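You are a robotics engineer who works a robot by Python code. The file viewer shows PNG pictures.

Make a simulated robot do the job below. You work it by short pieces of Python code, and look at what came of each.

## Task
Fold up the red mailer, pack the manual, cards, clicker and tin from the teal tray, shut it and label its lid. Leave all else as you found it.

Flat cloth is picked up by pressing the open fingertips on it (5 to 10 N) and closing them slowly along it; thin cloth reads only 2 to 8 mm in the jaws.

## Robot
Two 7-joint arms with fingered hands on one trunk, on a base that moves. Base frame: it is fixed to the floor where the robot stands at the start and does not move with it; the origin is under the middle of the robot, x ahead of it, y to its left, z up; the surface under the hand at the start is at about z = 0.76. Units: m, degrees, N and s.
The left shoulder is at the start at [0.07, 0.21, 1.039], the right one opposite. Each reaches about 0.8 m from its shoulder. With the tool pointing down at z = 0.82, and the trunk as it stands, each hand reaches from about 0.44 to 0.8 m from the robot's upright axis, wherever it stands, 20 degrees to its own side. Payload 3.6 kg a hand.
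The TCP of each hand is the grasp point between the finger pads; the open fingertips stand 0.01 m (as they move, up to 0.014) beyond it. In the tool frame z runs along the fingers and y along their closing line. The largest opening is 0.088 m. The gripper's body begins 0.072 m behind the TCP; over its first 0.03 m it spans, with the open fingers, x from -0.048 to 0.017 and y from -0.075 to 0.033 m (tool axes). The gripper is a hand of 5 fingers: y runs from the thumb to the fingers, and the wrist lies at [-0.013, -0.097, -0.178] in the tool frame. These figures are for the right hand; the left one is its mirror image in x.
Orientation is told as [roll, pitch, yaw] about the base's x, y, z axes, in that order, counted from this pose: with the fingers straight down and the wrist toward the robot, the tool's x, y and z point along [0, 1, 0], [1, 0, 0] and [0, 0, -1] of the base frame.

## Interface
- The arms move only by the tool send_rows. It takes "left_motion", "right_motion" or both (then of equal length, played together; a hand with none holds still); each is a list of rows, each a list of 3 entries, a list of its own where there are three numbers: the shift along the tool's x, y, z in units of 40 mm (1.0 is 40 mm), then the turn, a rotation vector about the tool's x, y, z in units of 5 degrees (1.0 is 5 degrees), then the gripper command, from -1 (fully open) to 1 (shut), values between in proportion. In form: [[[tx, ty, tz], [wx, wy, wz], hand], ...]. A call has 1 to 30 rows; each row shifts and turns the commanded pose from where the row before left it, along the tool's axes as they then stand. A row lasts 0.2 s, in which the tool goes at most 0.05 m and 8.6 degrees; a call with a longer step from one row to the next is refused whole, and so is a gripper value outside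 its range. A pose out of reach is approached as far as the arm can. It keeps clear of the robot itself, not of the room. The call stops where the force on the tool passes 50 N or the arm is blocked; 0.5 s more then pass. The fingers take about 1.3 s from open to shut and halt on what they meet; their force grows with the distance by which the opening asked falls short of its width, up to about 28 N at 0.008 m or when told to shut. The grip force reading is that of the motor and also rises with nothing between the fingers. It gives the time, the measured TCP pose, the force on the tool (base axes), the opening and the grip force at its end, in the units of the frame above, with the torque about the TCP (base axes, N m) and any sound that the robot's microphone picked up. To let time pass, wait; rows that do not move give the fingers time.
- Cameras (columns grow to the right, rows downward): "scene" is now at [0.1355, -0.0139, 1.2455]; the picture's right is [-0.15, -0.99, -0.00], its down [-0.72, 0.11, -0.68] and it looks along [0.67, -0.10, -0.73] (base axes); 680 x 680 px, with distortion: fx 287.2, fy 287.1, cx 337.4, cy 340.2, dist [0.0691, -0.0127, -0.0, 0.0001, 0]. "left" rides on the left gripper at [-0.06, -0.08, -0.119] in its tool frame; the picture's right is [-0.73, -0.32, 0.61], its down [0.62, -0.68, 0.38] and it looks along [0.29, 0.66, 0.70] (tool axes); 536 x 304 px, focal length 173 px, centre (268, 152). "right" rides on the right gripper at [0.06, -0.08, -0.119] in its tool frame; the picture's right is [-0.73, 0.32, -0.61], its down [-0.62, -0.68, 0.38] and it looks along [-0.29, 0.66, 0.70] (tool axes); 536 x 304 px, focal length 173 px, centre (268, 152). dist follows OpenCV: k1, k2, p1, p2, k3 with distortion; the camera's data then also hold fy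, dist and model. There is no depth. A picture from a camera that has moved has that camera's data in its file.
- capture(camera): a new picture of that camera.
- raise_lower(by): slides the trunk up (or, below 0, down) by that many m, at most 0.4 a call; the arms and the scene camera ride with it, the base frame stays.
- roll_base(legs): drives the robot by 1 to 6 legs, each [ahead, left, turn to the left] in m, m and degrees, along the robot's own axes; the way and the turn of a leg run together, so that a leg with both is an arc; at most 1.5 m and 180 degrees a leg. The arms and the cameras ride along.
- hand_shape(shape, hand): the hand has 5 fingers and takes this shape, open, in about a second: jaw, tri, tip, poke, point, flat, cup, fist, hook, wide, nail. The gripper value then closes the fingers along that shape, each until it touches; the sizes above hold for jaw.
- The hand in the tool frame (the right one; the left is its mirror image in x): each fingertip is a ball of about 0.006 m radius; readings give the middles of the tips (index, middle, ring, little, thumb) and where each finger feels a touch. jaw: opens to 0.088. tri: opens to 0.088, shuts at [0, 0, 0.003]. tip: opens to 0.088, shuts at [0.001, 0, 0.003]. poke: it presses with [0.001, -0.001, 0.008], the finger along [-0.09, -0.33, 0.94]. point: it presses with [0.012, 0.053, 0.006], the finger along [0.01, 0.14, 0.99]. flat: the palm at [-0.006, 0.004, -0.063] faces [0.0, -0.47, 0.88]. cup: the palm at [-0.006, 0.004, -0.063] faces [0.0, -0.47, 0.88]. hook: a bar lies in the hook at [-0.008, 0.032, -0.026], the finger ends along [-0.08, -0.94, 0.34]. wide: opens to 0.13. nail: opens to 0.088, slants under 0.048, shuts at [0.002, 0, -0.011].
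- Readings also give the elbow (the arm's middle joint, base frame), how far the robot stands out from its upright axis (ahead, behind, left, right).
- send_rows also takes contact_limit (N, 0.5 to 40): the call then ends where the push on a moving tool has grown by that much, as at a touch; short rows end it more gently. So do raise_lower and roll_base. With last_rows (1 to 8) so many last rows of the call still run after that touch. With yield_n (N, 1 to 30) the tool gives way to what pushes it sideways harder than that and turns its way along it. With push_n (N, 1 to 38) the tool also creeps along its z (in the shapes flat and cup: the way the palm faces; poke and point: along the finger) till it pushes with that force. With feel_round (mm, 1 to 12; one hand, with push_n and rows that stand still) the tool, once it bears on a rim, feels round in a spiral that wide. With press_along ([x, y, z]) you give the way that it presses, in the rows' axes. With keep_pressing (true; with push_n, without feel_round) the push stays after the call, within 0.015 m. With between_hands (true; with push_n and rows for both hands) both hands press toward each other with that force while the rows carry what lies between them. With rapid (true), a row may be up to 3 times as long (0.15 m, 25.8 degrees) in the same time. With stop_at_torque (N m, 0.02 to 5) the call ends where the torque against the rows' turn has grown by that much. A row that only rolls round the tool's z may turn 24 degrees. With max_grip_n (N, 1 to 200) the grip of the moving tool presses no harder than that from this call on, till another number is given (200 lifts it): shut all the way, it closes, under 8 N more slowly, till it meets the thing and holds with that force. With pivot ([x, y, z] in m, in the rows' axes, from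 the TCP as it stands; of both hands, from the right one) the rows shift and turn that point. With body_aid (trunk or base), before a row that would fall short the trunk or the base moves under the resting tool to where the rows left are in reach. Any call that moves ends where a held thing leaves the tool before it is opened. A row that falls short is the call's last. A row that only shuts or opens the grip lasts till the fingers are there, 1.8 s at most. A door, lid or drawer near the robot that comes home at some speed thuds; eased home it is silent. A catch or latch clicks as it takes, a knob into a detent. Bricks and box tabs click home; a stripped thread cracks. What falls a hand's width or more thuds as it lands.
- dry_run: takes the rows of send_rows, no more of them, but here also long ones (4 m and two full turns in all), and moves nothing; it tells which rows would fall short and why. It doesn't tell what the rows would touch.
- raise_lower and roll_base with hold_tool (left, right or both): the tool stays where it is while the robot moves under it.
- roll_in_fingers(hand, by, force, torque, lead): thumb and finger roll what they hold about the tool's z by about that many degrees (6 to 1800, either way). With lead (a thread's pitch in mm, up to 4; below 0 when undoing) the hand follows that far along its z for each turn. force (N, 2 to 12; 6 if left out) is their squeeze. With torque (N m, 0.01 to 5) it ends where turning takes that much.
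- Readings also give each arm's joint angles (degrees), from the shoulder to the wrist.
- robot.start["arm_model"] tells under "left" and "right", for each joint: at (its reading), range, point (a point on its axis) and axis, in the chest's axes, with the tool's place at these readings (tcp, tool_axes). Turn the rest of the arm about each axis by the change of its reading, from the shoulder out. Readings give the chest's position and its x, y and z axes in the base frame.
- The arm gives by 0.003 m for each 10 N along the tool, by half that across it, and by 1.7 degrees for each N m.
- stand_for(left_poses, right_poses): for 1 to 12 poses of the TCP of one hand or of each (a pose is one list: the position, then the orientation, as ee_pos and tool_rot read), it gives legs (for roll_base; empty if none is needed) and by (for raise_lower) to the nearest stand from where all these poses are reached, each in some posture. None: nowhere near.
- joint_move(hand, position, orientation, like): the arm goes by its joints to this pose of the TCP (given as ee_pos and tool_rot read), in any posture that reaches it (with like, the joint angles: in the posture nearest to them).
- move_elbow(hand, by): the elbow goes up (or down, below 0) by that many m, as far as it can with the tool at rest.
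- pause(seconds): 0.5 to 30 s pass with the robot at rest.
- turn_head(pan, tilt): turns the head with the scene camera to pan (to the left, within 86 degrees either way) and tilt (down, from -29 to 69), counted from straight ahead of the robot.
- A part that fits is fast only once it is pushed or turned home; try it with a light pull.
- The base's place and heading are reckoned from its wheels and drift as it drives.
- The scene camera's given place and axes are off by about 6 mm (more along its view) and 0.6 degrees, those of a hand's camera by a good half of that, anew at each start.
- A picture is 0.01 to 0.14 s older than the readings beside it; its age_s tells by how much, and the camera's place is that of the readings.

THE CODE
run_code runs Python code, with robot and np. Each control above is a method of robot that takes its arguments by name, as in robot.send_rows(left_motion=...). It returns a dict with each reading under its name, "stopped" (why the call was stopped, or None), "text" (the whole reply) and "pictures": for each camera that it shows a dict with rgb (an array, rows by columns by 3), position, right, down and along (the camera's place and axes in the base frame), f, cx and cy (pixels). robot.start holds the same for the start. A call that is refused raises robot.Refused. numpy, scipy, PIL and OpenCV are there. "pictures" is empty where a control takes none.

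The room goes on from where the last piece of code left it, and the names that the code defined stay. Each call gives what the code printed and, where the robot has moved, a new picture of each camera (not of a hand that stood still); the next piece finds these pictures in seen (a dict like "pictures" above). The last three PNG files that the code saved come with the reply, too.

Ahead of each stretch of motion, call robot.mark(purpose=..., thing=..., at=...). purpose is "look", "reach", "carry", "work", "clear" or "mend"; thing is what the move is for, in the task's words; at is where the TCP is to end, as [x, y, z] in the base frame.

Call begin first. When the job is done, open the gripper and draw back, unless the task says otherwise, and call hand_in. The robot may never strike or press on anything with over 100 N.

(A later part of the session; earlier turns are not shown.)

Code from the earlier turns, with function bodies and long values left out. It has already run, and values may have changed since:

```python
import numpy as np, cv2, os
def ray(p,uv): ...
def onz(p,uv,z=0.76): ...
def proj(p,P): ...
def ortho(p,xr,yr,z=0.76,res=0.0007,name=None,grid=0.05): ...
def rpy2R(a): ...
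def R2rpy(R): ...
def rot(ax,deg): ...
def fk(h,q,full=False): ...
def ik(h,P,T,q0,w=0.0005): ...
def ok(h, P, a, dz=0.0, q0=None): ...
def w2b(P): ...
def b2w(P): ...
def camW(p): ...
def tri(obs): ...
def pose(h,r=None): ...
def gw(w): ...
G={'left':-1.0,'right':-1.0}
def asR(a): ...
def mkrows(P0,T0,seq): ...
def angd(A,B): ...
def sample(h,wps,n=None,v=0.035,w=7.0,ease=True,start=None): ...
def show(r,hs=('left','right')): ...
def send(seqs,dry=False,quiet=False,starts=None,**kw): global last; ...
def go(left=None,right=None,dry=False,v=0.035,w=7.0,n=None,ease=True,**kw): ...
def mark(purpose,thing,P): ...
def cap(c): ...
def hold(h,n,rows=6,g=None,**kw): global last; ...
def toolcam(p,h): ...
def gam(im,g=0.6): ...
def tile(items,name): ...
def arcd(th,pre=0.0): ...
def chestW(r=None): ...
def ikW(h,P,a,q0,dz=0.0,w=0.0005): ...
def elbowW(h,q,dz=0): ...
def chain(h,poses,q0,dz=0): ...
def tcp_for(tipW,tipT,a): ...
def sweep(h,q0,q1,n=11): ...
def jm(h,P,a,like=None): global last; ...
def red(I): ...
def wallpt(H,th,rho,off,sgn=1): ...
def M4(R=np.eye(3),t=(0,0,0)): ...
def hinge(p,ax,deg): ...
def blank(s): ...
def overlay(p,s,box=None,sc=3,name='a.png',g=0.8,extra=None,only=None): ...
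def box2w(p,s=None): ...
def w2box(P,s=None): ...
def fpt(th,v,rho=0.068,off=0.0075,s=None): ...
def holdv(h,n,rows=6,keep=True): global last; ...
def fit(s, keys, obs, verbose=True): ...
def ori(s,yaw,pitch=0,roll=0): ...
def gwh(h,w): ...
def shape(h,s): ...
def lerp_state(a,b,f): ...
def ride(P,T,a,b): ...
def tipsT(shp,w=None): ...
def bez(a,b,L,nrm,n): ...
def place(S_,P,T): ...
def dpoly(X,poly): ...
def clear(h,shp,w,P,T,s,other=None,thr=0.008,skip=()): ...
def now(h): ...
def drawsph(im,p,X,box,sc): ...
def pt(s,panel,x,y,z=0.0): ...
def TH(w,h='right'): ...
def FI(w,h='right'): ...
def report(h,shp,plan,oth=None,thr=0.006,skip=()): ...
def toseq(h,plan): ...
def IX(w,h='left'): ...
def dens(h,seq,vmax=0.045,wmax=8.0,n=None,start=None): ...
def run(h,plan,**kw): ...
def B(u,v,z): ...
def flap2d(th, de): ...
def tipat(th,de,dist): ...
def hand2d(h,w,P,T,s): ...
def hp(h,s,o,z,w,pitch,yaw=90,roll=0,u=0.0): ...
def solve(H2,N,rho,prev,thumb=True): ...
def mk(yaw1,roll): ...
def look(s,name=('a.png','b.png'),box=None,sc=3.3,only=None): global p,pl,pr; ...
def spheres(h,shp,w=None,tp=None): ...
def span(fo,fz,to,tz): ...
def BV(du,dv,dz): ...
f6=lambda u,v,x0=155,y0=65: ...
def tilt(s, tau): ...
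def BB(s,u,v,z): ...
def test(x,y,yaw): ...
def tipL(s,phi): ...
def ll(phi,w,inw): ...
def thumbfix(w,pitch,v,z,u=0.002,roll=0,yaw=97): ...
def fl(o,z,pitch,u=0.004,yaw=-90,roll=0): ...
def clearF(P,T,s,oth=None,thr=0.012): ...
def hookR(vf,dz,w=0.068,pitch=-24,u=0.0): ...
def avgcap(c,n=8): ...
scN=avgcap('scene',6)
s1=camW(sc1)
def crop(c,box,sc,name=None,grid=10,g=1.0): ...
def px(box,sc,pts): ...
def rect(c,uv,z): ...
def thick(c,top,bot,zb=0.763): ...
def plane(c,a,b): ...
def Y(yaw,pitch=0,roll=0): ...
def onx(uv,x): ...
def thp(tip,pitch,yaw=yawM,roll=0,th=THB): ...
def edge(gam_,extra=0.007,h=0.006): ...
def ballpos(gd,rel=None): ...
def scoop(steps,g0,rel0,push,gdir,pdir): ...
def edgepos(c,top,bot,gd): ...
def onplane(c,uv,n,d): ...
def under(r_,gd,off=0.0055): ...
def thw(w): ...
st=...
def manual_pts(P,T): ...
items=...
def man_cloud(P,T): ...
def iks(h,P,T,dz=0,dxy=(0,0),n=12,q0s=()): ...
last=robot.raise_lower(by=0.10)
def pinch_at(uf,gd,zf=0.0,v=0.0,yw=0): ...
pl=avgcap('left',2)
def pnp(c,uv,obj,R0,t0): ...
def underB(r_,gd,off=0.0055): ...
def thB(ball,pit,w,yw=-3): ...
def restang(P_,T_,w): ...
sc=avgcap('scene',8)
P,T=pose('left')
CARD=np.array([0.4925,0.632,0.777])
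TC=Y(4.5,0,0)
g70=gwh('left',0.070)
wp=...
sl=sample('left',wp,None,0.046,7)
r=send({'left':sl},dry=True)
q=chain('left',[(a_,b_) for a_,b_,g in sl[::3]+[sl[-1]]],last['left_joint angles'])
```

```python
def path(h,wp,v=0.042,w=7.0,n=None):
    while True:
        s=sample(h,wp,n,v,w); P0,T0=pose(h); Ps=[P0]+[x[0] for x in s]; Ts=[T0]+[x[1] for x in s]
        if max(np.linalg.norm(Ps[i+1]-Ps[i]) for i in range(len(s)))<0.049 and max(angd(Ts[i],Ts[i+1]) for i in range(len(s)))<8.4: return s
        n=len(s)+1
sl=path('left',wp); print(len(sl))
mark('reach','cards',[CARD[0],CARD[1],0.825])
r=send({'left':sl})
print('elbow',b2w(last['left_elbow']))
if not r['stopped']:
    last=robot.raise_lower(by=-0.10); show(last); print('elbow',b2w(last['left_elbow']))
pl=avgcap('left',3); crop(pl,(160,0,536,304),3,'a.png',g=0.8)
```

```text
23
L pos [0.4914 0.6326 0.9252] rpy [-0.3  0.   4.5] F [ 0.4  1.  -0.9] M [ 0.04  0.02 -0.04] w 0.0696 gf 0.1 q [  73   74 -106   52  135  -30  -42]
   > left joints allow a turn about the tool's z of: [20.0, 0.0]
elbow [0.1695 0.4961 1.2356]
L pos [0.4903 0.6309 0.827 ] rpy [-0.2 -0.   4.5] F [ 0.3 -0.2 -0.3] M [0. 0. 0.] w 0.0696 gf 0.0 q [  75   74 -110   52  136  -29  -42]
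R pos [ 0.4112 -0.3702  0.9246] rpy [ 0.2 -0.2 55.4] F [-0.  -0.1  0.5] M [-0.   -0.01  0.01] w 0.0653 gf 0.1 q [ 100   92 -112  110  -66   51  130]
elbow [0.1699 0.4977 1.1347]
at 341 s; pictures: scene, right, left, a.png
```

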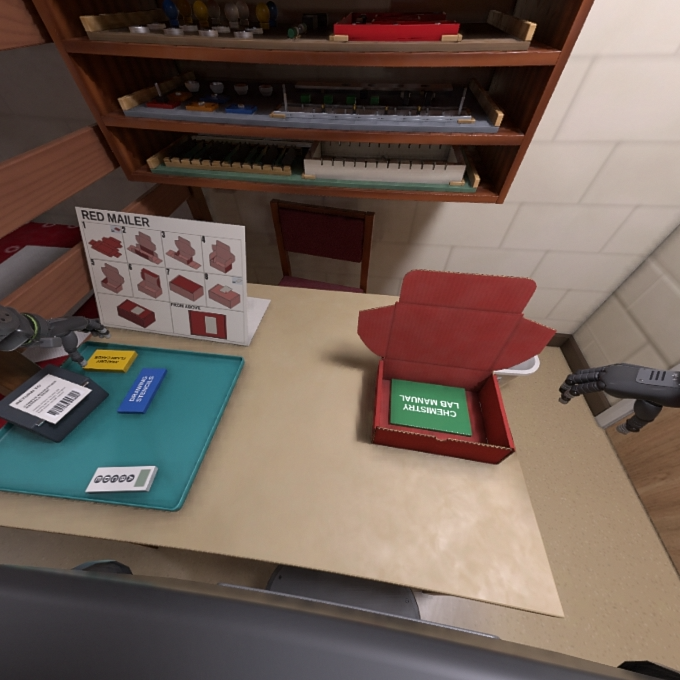

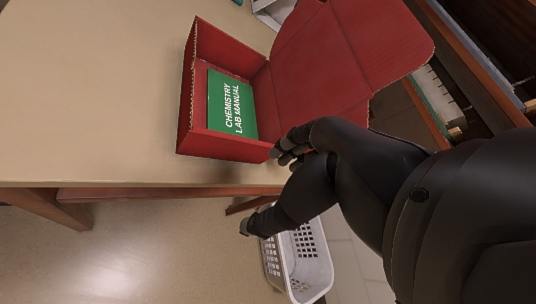

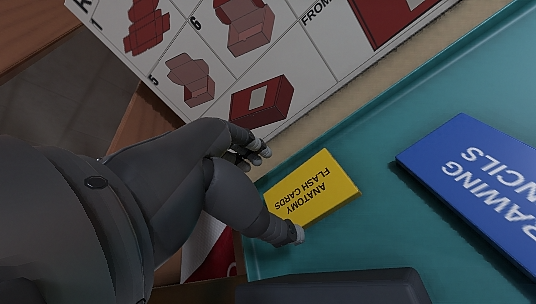

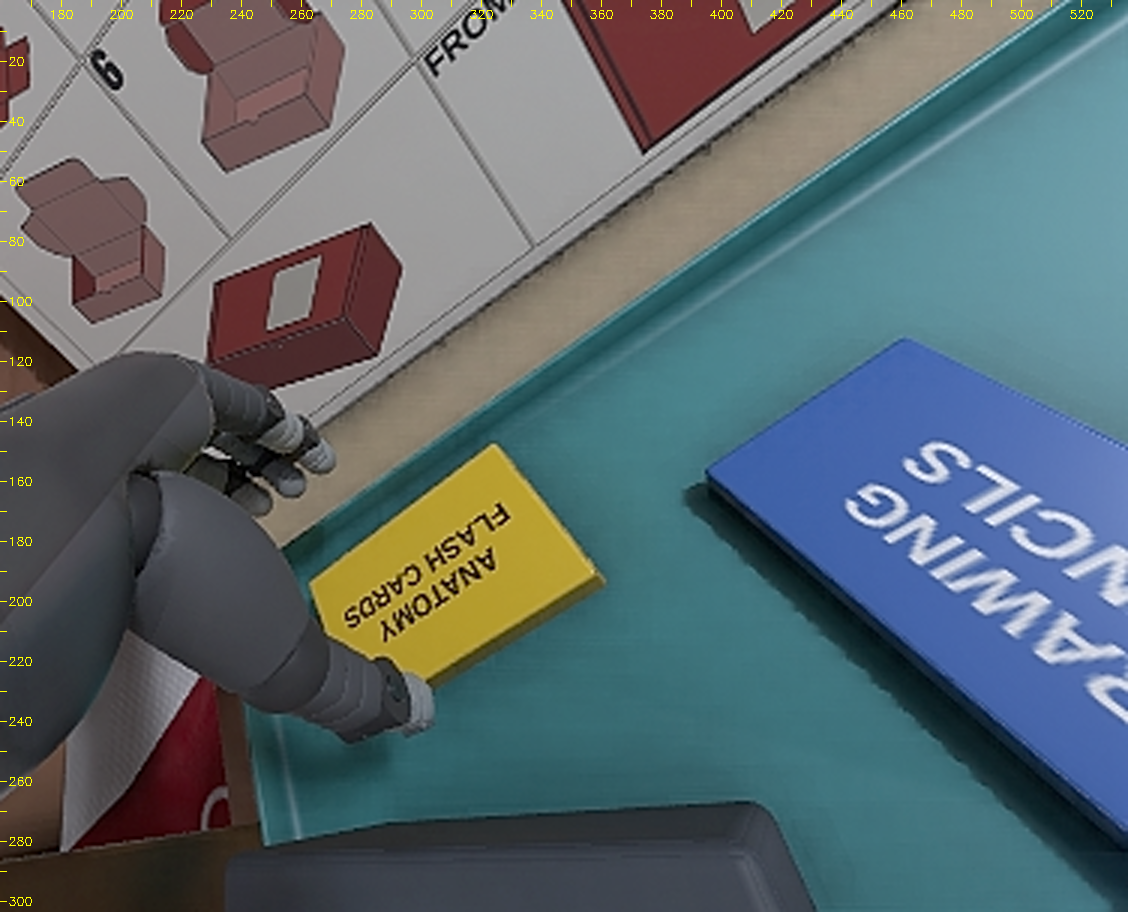

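```python
bx3=(160,0)
P,T=pose('left'); tips=P+np.array(last['left_fingertips'])@T.T
print('proj tips',proj(pl,tips[:3]),'seen',px(bx3,3,[(319,460),(291,483),(257,502)]))
print('cards',onz(pl,px(bx3,3,[(494,444),(596,574),(308,583)]),0.777),thick(pl,*px(bx3,3,[(596,574),(607,581)]),zb=0.762))
print('rim top',onz(pl,px(bx3,3,[(283,548),(600,326),(1040,14)]),0.776))
print('tin',onz(pl,px(bx3,3,[(903,338),(706,472),(1128,450),(1128,828)]),0.7725),thick(pl,*px(bx3,3,[(706,472),(708,484)]),zb=0.762))
print('disp top',onz(pl,px(bx3,3,[(228,858),(740,842)]),0.84))
print('board foot',onz(pl,px(bx3,3,[(310,425),(900,5)]),0.76))
plC=pl
```

```text
proj tips [[265.0086 150.094 ]
 [255.2477 158.9902]
 [243.6659 165.795 ]] seen [(265.8333333333333, 152.83333333333334), (256.5, 160.5), (245.16666666666669, 166.83333333333334)]
cards [[0.5238 0.5824 0.777 ]
 [0.4667 0.5786 0.777 ]
 [0.518  0.6768 0.777 ]] (array([0.4678, 0.5781, 0.762 ]), np.float64(0.012), np.float64(0.88))
rim top [[0.5412 0.6854 0.776 ]
 [0.5405 0.5298 0.776 ]
 [0.541  0.4008 0.776 ]]
tin [[0.4839 0.4826 0.7725]
 [0.4787 0.5378 0.7725]
 [0.4406 0.479  0.7725]
 [0.389  0.5295 0.7725]] (array([0.479 , 0.5379, 0.762 ]), np.float64(0.01), np.float64(0.36))
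disp top [[0.4307 0.6772 0.84  ]
 [0.4075 0.5788 0.84  ]]
board foot [[0.6103 0.6591 0.76  ]
 [0.5906 0.3897 0.76  ]]
at 341 s; pictures: none, as the robot has not moved
```

```python
g66=gwh('left',0.066); TC=Y(3.7,0,0); PC=np.array([0.4915,0.625,0.7728])
mark('reach','cards',PC)
r=go(left=[(PC+[0,0,0.018],TC,g66)],v=0.025,quiet=True)
assert not r['stopped'],r['stopped']
r=send({'left':[(PC+[0,0,d],TC,g66) for d in (0.012,0.007,0.003,0.0)]},contact_limit=3)
P,T=pose('left'); tips=P+np.array(last['left_fingertips'])@T.T; print(tips)
if P[2]<0.7755:
    r=send({'left':[(P+[0.001,0,0],T,1.0)]*1+[(P+[0.001,0,0],T,1.0)]*3},max_grip_n=10)
pl=avgcap('left',2); crop(pl,(160,0,536,304),3,'a.png',g=0.8)
```

```text
STOPPED: stopped in row 4 (left hand): the force on the tool changed by as much as was asked; the commanded pose now lies on the row's line, as far along as the tool got
L pos [0.4904 0.6248 0.7783] rpy [-0.2 -0.1  3.9] F [ 0.1 -0.1  0.1] M [ 0.01 -0.03  0.04] w 0.0655 gf 0.0 q [ 60  69 -97  45 142 -28 -50]
   > left_touch: [-, [0.009, 0.0502, -0.0018], -, -, -]
   > left joints allow a turn about the tool's z of: [10.0, 0.0]
   > stopped in row 4 (left hand): the force on the tool changed by as much as was asked; the commanded pose now lies on the row's line, as far along as the tool got
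[[0.5304 0.6223 0.7738]
 [0.5274 0.6363 0.7751]
 [0.5292 0.6499 0.7776]
 [0.5278 0.6641 0.7912]
 [0.4496 0.6219 0.7753]]
at 344 s; pictures: scene, left, a.png
```

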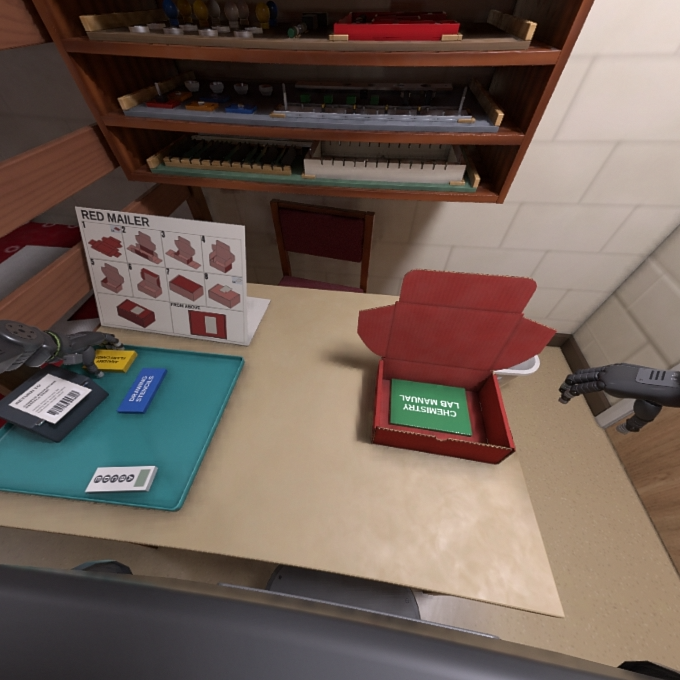

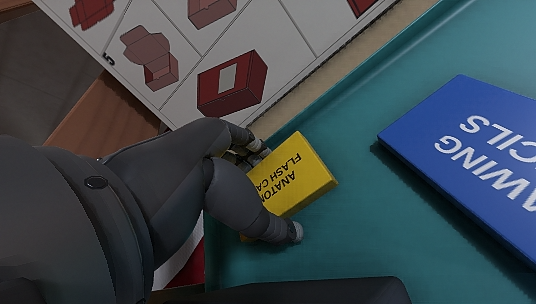

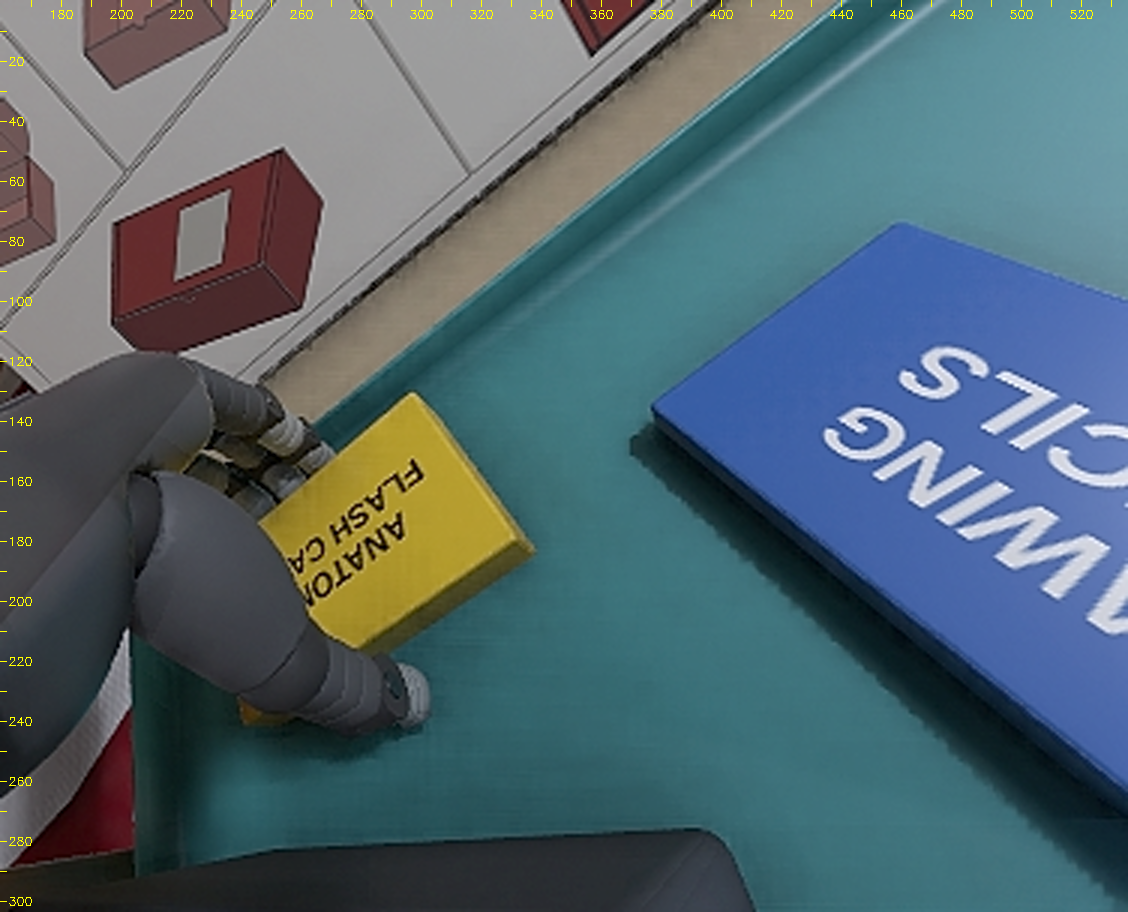

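```python
P,T=pose('left')
r=send({'left':[(P+[-0.003,0,-0.001],T,g66),(P+[-0.005,0,-0.003],T,g66),(P+[-0.006,0,-0.005],T,g66),(P+[-0.006,0,-0.0055],T,g66)]},contact_limit=4)
P,T=pose('left'); tips=P+np.array(last['left_fingertips'])@T.T; print(tips)
if P[2]<0.7755:
    r=send({'left':[(P,T,1.0)]*4},max_grip_n=10)
    P,T=pose('left'); tips=P+np.array(last['left_fingertips'])@T.T; print(tips)
pl=avgcap('left',2); crop(pl,(160,0,536,304),3,'a.png',g=0.8)
```

```text
L pos [0.4861 0.6245 0.7737] rpy [ 0.1 -0.2  3.4] F [ 0.4 -0.2  3.6] M [-0.02 -0.15  0.01] w 0.0663 gf 0.1 q [ 58  70 -95  46 143 -27 -52]
   > left_touch: [-, [0.008, 0.0397, 0.0093], -, -, -]
   > left joints allow a turn about the tool's z of: [10.0, 0.0]
[[0.5261 0.6217 0.7692]
 [0.5241 0.6357 0.7705]
 [0.5252 0.6493 0.7732]
 [0.5239 0.6634 0.7869]
 [0.4453 0.6219 0.7707]]
L pos [0.4862 0.6245 0.7737] rpy [ 0.1 -0.2  3.4] F [ 0.7 -0.3  4.5] M [ 0.04 -0.1  -0.03] w 0.0535 gf 9.4 q [ 58  70 -96  46 143 -28 -52]
   > left_mean force: [0.81, 0.03, 3.67]
   > left_touch: [[-0.0057, 0.0294, 0.0036], [0.0075, 0.0312, 0.0066], [0.0235, 0.0274, 0.0002], [0.0364, 0.027, -0.0057], [0.0, -0.0305, 0.0025]]
   > right_mean force: [0.1, -0.04, -0.13]
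   > left joints allow a turn about the tool's z of: [10.0, 0.0]
[[0.5193 0.6211 0.7712]
 [0.518  0.6352 0.7711]
 [0.5171 0.6488 0.7736]
 [0.5127 0.6622 0.784 ]
 [0.4531 0.6219 0.7701]]
at 347 s; pictures: scene, left, a.png
```

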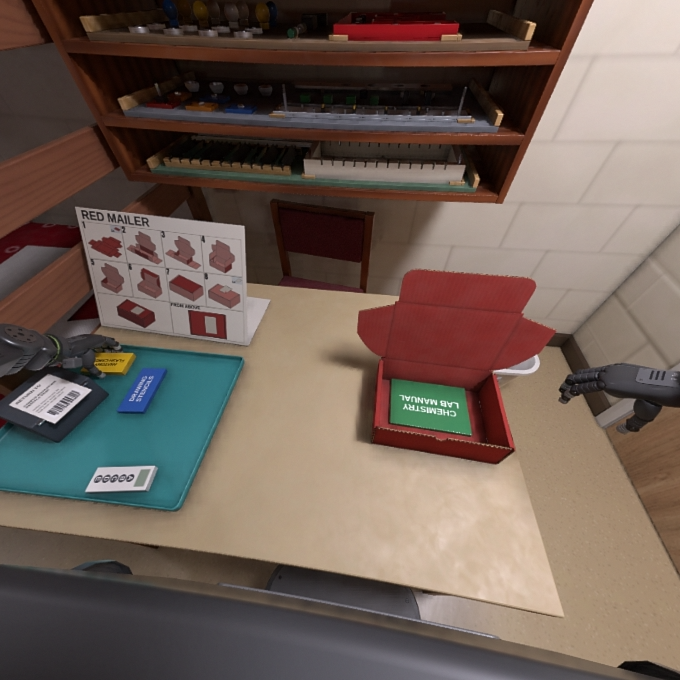

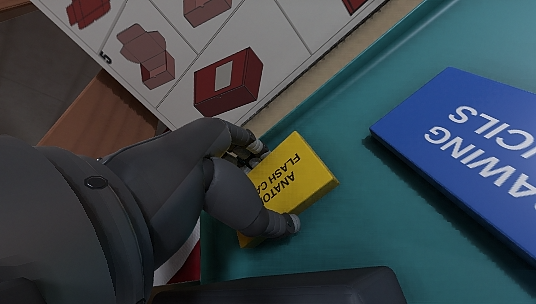

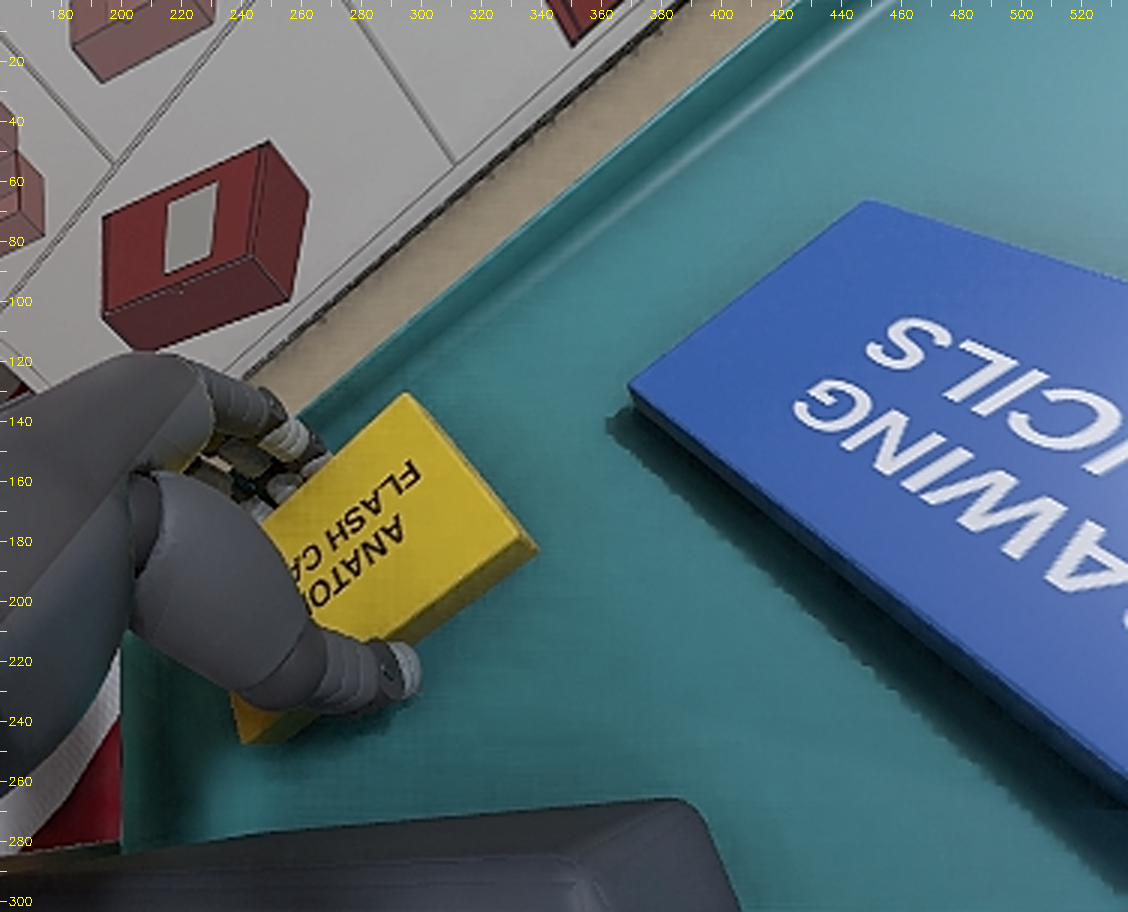

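```python
P,T=pose('left')
Tp=ori(st,-90,0,0); Pp=B(0.013,-0.043,0.7822)
wp=[(P+[-0.002,-0.002,0.035],T,1),(np.array([0.48,0.56,0.87]),Y(-2,0),1),(np.array([0.455,0.28,0.895]),Y(-38,0),1),(np.array([0.45,-0.02,0.895]),Y(-78,0),1),(Pp+[0,0.02,0.095],Tp,1),(Pp+[0,0,0.05],Tp,1),(Pp+[0,0,0.008],Tp,1)]
sl=path('left',wp,0.04,6.5); print(len(sl))
r=send({'left':sl},dry=True)
def boxcloud(hx,hy,z0,z1,x0=0.0): return np.array([[x0+x,y,z] for x in np.linspace(-hx,hx,5) for y in np.linspace(-hy,hy,4) for z in (z0,z1)])
def chk(sl,cl,w,i0=0):
    for P_,T_,g in sl[i0:]:
        C=P_+cl@T_.T; d=sorted([(round(float(dpoly(C,poly).min())*1000),n) for n,poly in items if n!='base'])[0]
        c=clear('left','jaw',w,P_,T_,st,now('right'),0.012,skip=('base',))
        if d[0]<22 or c: print(np.round(P_,3),np.round(R2rpy(T_)),d,c)
chk(sl,boxcloud(0.0465,0.029,-0.004,0.010,0.003),0.057)
```

```text
26
every row is in reach
left fingertips at the last pose, as now bent (base frame): [[0.524, -0.432, 0.789], [0.538, -0.43, 0.79], [0.552, -0.428, 0.793], [0.564, -0.423, 0.803], [0.52, -0.366, 0.79]]
[ 0.465 -0.2    0.804] [  0.   0. -91.] (22, 'b') ['iR:f2_4 10']
[ 0.465 -0.2    0.79 ] [  0.   0. -91.] (21, 'b') ['iR:f2_4 10']
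at 347 s; pictures: scene
```

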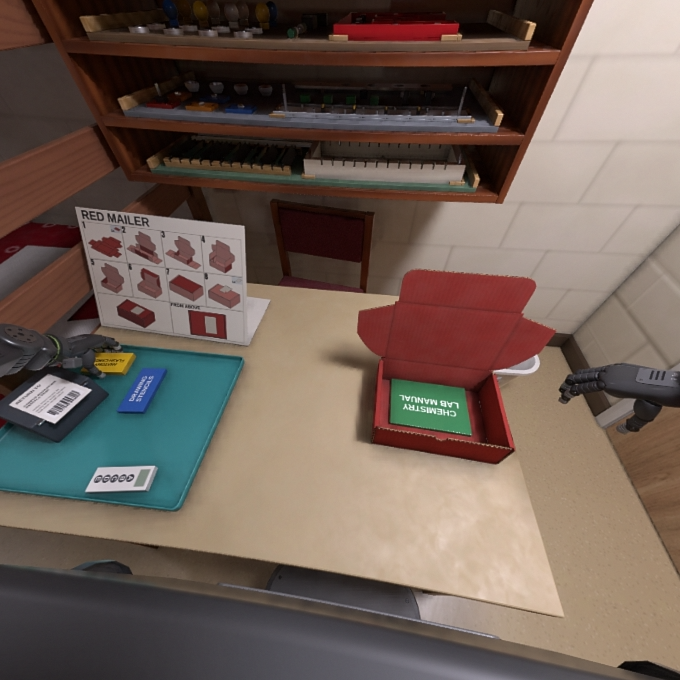

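```python
mark('carry','cards',Pp)
r=send({'left':sl})
if not r['stopped']:
    P,T=pose('left')
    r=send({'left':[(Pp+[0,0,d],Tp,1.0) for d in (0.004,0.001,-0.002)]},contact_limit=2.5)
look(st)
```

```text
L pos [ 0.4679 -0.1963  0.7903] rpy [ -0.1  -0.2 -90.7] F [ 0.4 -0.6 -1.1] M [-0.01 -0.04  0.03] w 0.0533 gf 10.5 q [ 65  -6 -93  58  90 -44 -35]
   > left_touch: [[-0.0046, 0.0287, 0.0045], [0.0091, 0.0286, 0.0029], [0.0238, 0.0274, 0.0], -, [0.0002, -0.0301, 0.0033]]
   > left joints allow a turn about the tool's z of: [20.0, -100.0]
L pos [ 0.4637 -0.2012  0.7823] rpy [ -0.1  -0.3 -90.6] F [-0.8  0.3  1.3] M [-0.04 -0.03  0.02] w 0.0533 gf 9.7 q [ 64  -7 -93  56  89 -44 -36]
   > left_touch: [[-0.0043, 0.0295, 0.0038], [0.0088, 0.0281, 0.0036], [0.024, 0.0274, 0.0005], -, [0.0001, -0.0299, 0.0027]]
   > left joints allow a turn about the tool's z of: [20.0, -10.0]
at 354 s; pictures: scene, left, a.png, b.png
```

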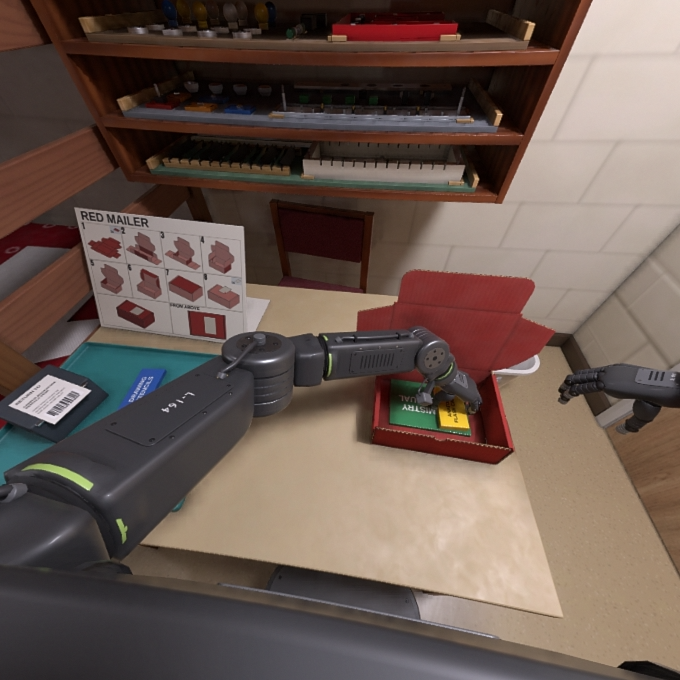

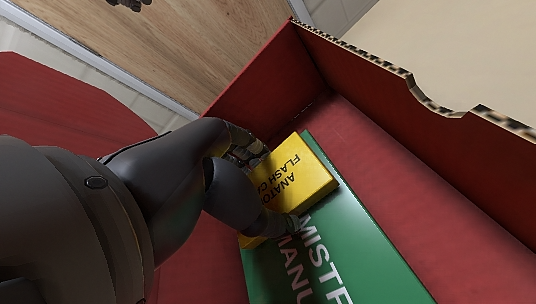

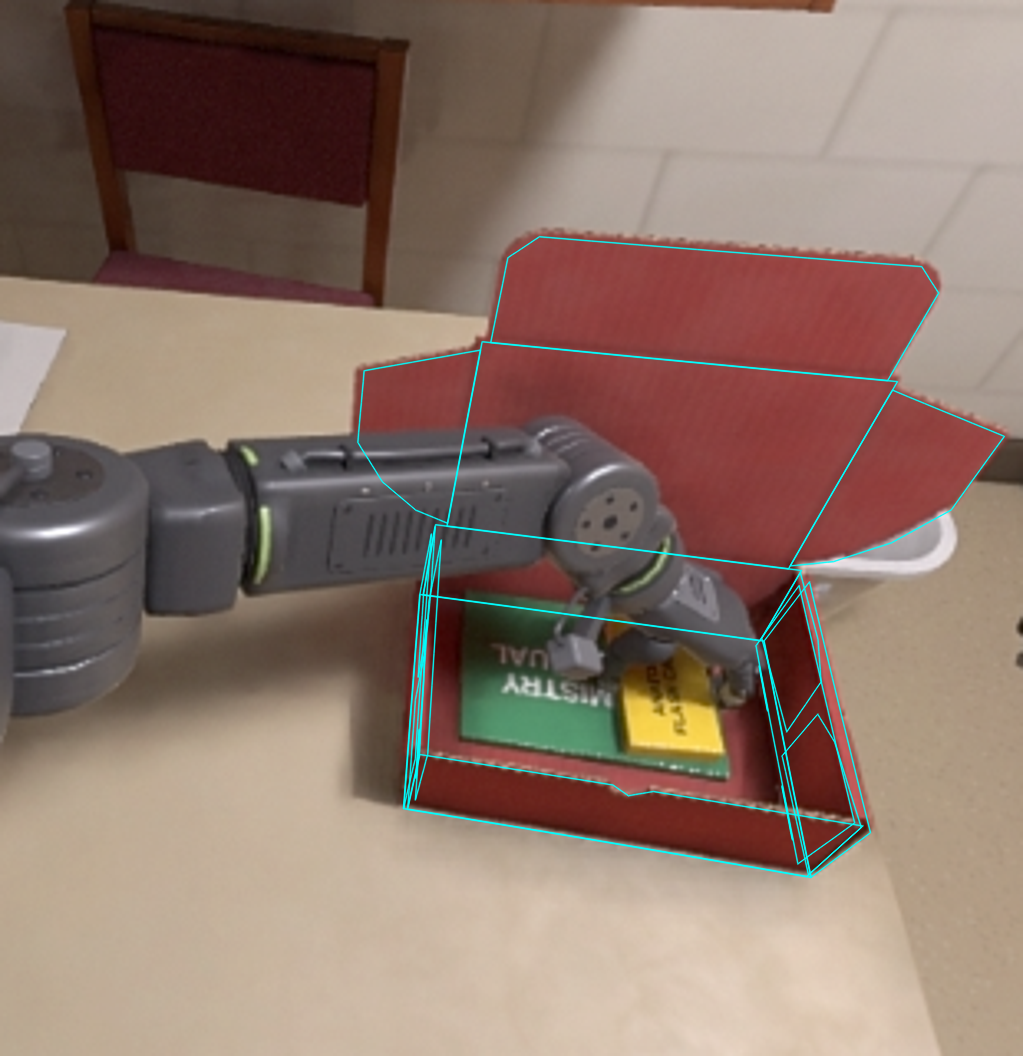

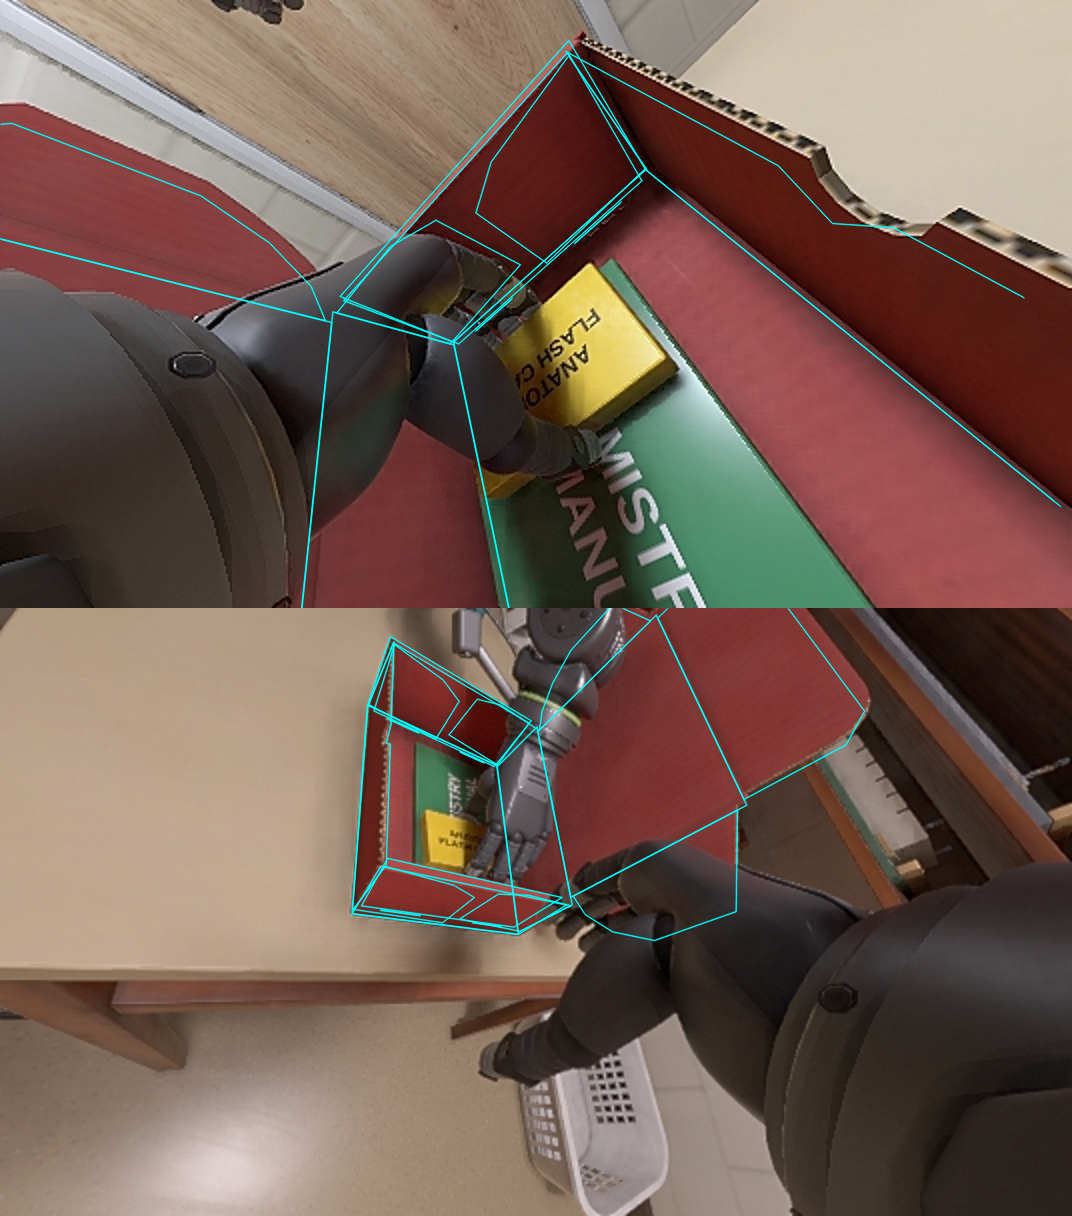

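```python
CL=np.array([0.2415,0.4345,0.7735])
for yw in (8,-172):
    o=iks('left',CL,Y(yw),0,n=10); print(yw,len(o),o[:4])
ortho(scN,(0.17,0.30),(0.28,0.54),z=0.777,res=0.0003,name='a.png',grid=0.02)
P,T=pose('left'); g60=gwh('left',0.062); g68=gwh('left',0.068)
for yw in (8,-172):
    wp=[(P+[0,0.002,0.045],T,g68),(np.array([0.45,-0.12,0.885]),Y(-88),g68),(np.array([0.40,0.12,0.89]),Y(-88+(yw+88)*0.25),g60),(np.array([0.29,0.38,0.86]),Y(-88+(yw+88)*0.8),g60),(CL+[0,0,0.05],Y(yw),g60),(CL,Y(yw),g60)]
    sl=path('left',wp); print(len(sl)); send({'left':sl},dry=True)
```

```text
8 9 [(19, [65, 109, -127, 125, -19, -25, 103], [-0.01, 0.5, 1.19]), (19, [60, 108, -123, 125, -22, -25, 108], [-0.0, 0.51, 1.2]), (19, [37, 105, -105, 125, -32, -29, 122], [0.03, 0.51, 1.21]), (19, [30, 105, -100, 125, -34, -30, 125], [0.04, 0.51, 1.21])]
-172 8 [(2, [-64, 119, 3, 103, -62, 59, 18], [0.22, 0.47, 1.21]), (1, [100, 78, -146, 103, -79, 77, 25], [0.15, 0.5, 1.16]), (1, [100, 78, -146, 103, -79, 77, 25], [0.15, 0.5, 1.16]), (1, [89, 81, -132, 103, -82, 80, 25], [0.14, 0.51, 1.15])]
25
every row is in reach
left fingertips at the last pose, as now bent (base frame): [[0.255, 0.204, 0.772], [0.251, 0.218, 0.773], [0.246, 0.232, 0.776], [0.24, 0.243, 0.786], [0.19, 0.192, 0.773]]
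24
left hand would fall short: row 19, 20, 21 (row 19: joint 3, 6 at its end (1 is at the shoulder); short by 0.016 m and 3.0 degrees; another posture of the arm reaches the last pose; with body_aid the robot looks for a place from which the rows are in reach)
left fingertips at the last pose, as now bent (base frame): [[0.19, 0.197, 0.772], [0.194, 0.184, 0.773], [0.199, 0.169, 0.776], [0.205, 0.159, 0.786], [0.255, 0.21, 0.773]]
at 354 s; pictures: scene, a.png
```

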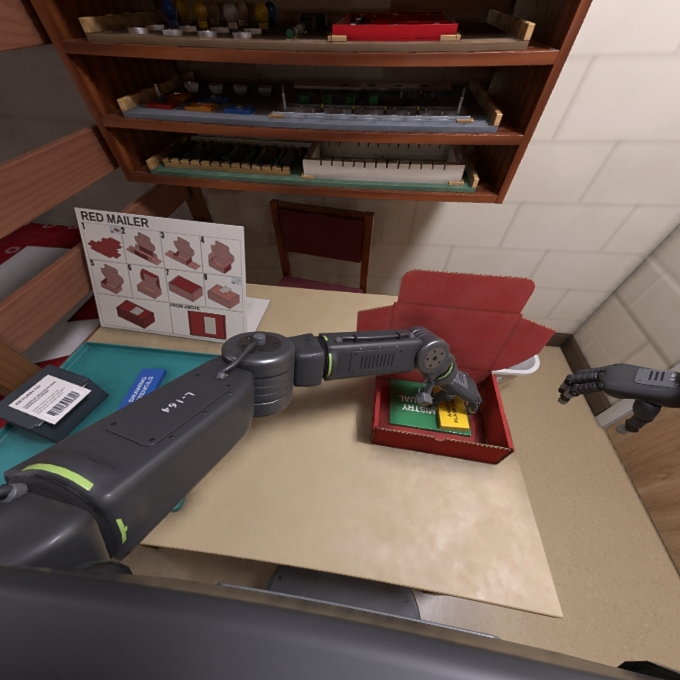

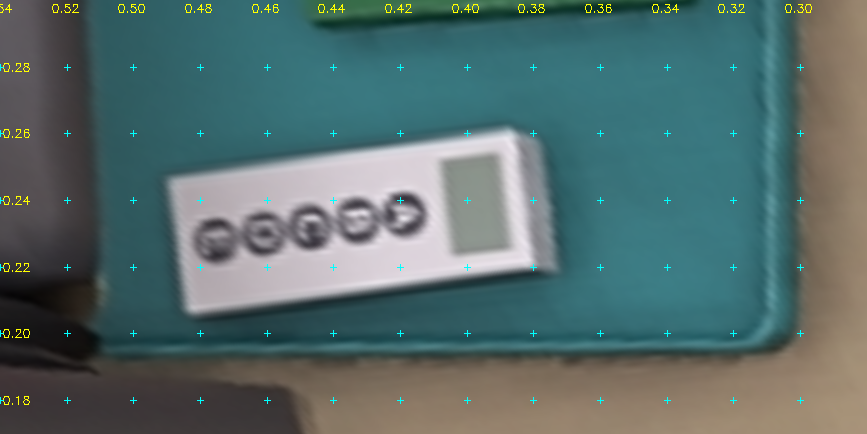

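```python
P,T=pose('left'); g56=gwh('left',0.054)
CL=np.array([0.2465,0.427,0.7735]); TK=Y(8)
wp=[(P+[0,0.002,0.045],T,g68),(np.array([0.45,-0.12,0.885]),Y(-88),g68),(np.array([0.40,0.12,0.89]),Y(-64),g60),(np.array([0.29,0.37,0.86]),Y(-10),g56),(CL+[0,0,0.04],TK,g56)]
G['left']=g68
sl=[(P+[0,0,0.0005],T,g68),(P+[0,0,0.002],T,g68)]+path('left',wp)
mark('reach','clicker',sl[-1][0])
r=send({'left':sl})
print('elbow',b2w(last['left_elbow']))
pl=avgcap('left',3); crop(pl,(160,0,536,304),3,'a.png',g=0.8)
```

```text
L pos [0.2492 0.4284 0.8157] rpy [0.2 0.1 7.5] F [-0.3  0.3  0.7] M [ 0.04 -0.02 -0.03] w 0.0561 gf 0.0 q [  82  122 -128  133   22  -27   56]
   > left joints allow a turn about the tool's z of: [300.0, -50.0]
elbow [-0.0753  0.4814  1.1675]
at 361 s; pictures: scene, left, a.png
```

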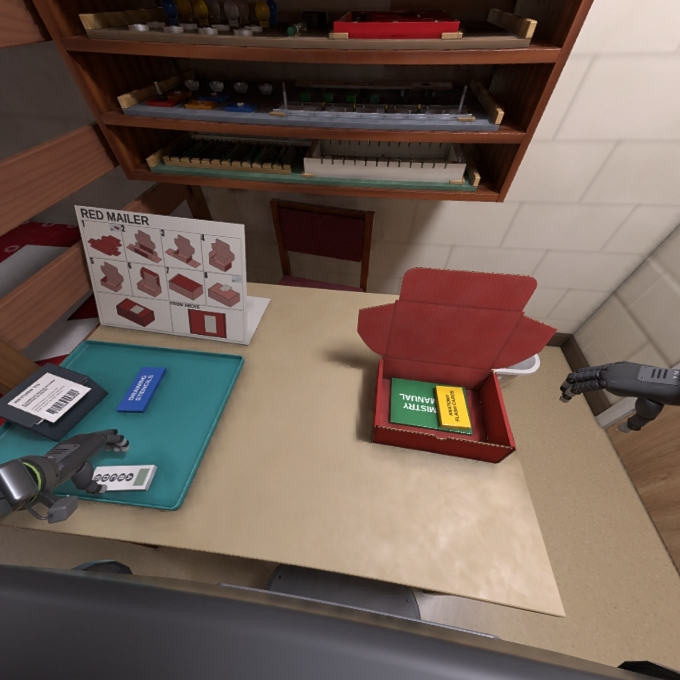

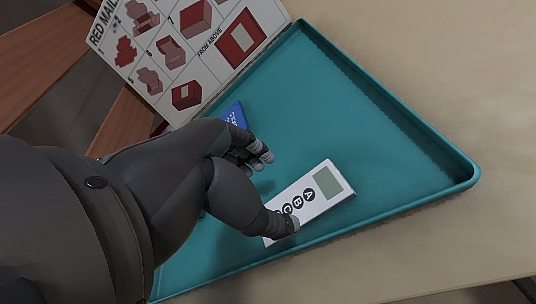

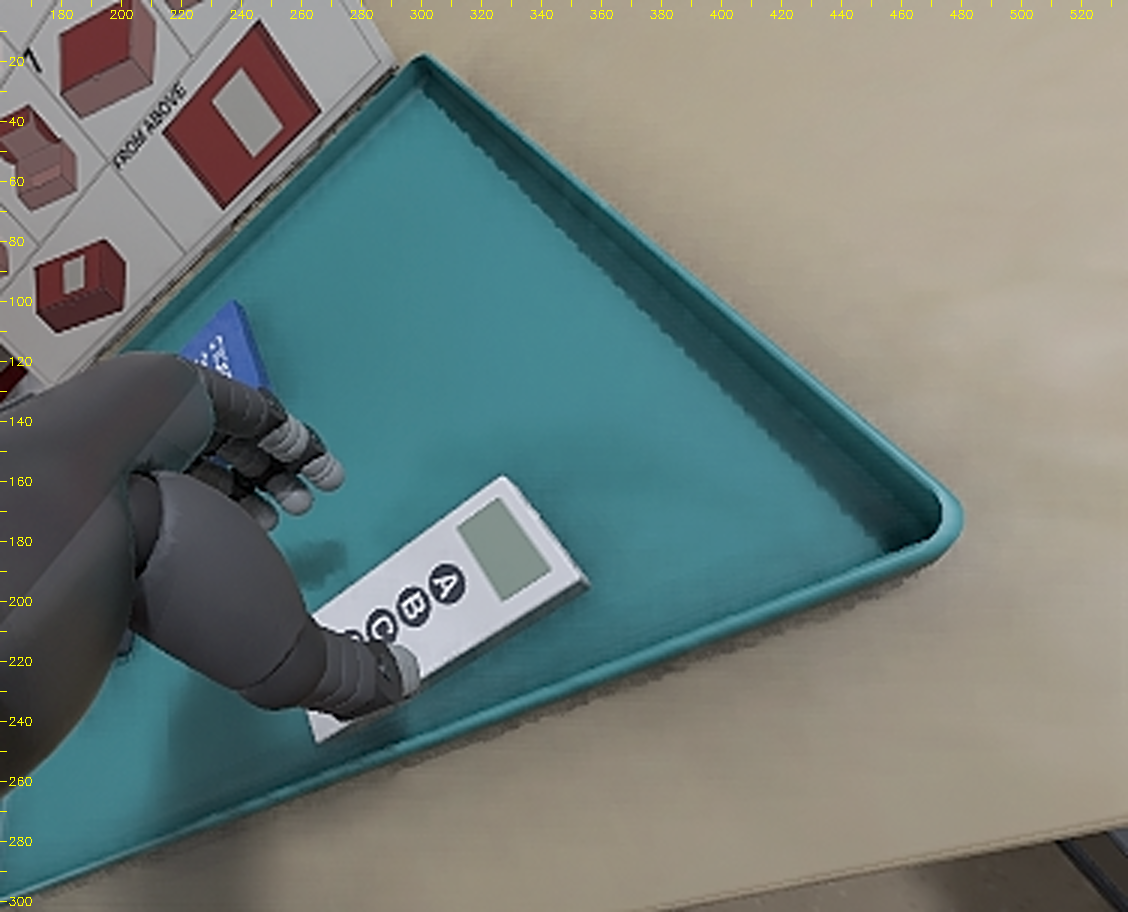

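```python
plK=pl
X=onz(pl,px(bx3,3,[(503,475),(582,579),(317,742)]),0.7755); print(X)
print('rim inner top',onz(pl,px(bx3,3,[(400,741),(650,641),(880,557)]),0.778))
print('rim outer top',onz(pl,px(bx3,3,[(400,753),(650,657)]),0.777))
P,T=pose('left'); tips=P+np.array(last['left_fingertips'])@T.T; print(tips)
print('proj tips',proj(pl,tips[:3]),'seen',px(bx3,3,[(328,477),(298,501),(263,518)]))
```

```text
[[0.2689 0.3823 0.7755]
 [0.2276 0.3772 0.7755]
 [0.2156 0.4802 0.7755]]
rim inner top [[0.2062 0.4472 0.778 ]
 [0.2064 0.3703 0.778 ]
 [0.2052 0.3217 0.778 ]]
rim outer top [[0.2034 0.4489 0.777 ]
 [0.2033 0.3723 0.777 ]]
[[0.2813 0.4277 0.8114]
 [0.2798 0.442  0.8131]
 [0.2796 0.4556 0.8153]
 [0.2795 0.468  0.8265]
 [0.2152 0.4237 0.8119]]
proj tips [[268.513  158.6474]
 [257.2214 166.3714]
 [246.2271 172.3882]] seen [(268.8333333333333, 158.5), (258.8333333333333, 166.5), (247.16666666666669, 172.16666666666666)]
at 361 s; pictures: none, as the robot has not moved
```

```python
TK=Y(7); PK=np.array([0.2535,0.4275,0.7735])
mark('reach','clicker',PK)
r=go(left=[(PK+[-0.0035,0,0.016],TK,g56)],v=0.025,quiet=True)
assert not r['stopped'],r['stopped']
r=send({'left':[(PK+np.array(d),TK,g56) for d in ([-0.0035,0,0.011],[-0.003,0,0.007],[-0.0015,0,0.004],[0,0,0.0015],[0,0,0])]},contact_limit=4)
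P,T=pose('left'); tips=P+np.array(last['left_fingertips'])@T.T; print(tips)
if P[2]<0.7755:
    r=send({'left':[(P,T,1.0)]*3},max_grip_n=10)
    P,T=pose('left'); tips=P+np.array(last['left_fingertips'])@T.T; print(tips)
pl=avgcap('left',2); crop(pl,(160,0,536,304),3,'a.png',g=0.8)
```

```text
L pos [0.2528 0.4257 0.7752] rpy [0.2 0.2 7.2] F [ 0.2 -0.3 -0.2] M [-0.01  0.01  0.01] w 0.056 gf 0.0 q [  93  119 -142  127   14  -26   60]
   > left joints allow a turn about the tool's z of: [150.0, -60.0]
[[0.285  0.4248 0.7709]
 [0.2836 0.4391 0.7725]
 [0.2834 0.4528 0.7748]
 [0.2834 0.4651 0.7859]
 [0.2188 0.4212 0.7714]]
L pos [0.2529 0.4258 0.7749] rpy [0.2 0.2 7.2] F [ 0.7  0.4 -0.7] M [-0.01 -0.03  0.01] w 0.0356 gf 10.1 q [  93  119 -142  127   14  -26   60]
   > left_mean force: [0.16, -0.22, 0.02]
   > left_touch: [[-0.0052, 0.0192, 0.0029], [0.0092, 0.0178, 0.0033], [0.0225, 0.0181, 0.0004], -, [-0.0013, -0.0237, 0.0018]]
   > right_mean force: [-0.17, 0.11, -0.15]
   > left joints allow a turn about the tool's z of: [150.0, -60.0]
[[0.2758 0.4229 0.7722]
 [0.2747 0.4378 0.7716]
 [0.2717 0.4516 0.7757]
 [0.2668 0.4626 0.785 ]
 [0.2255 0.4213 0.7734]]
at 366 s; pictures: scene, left, a.png
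```

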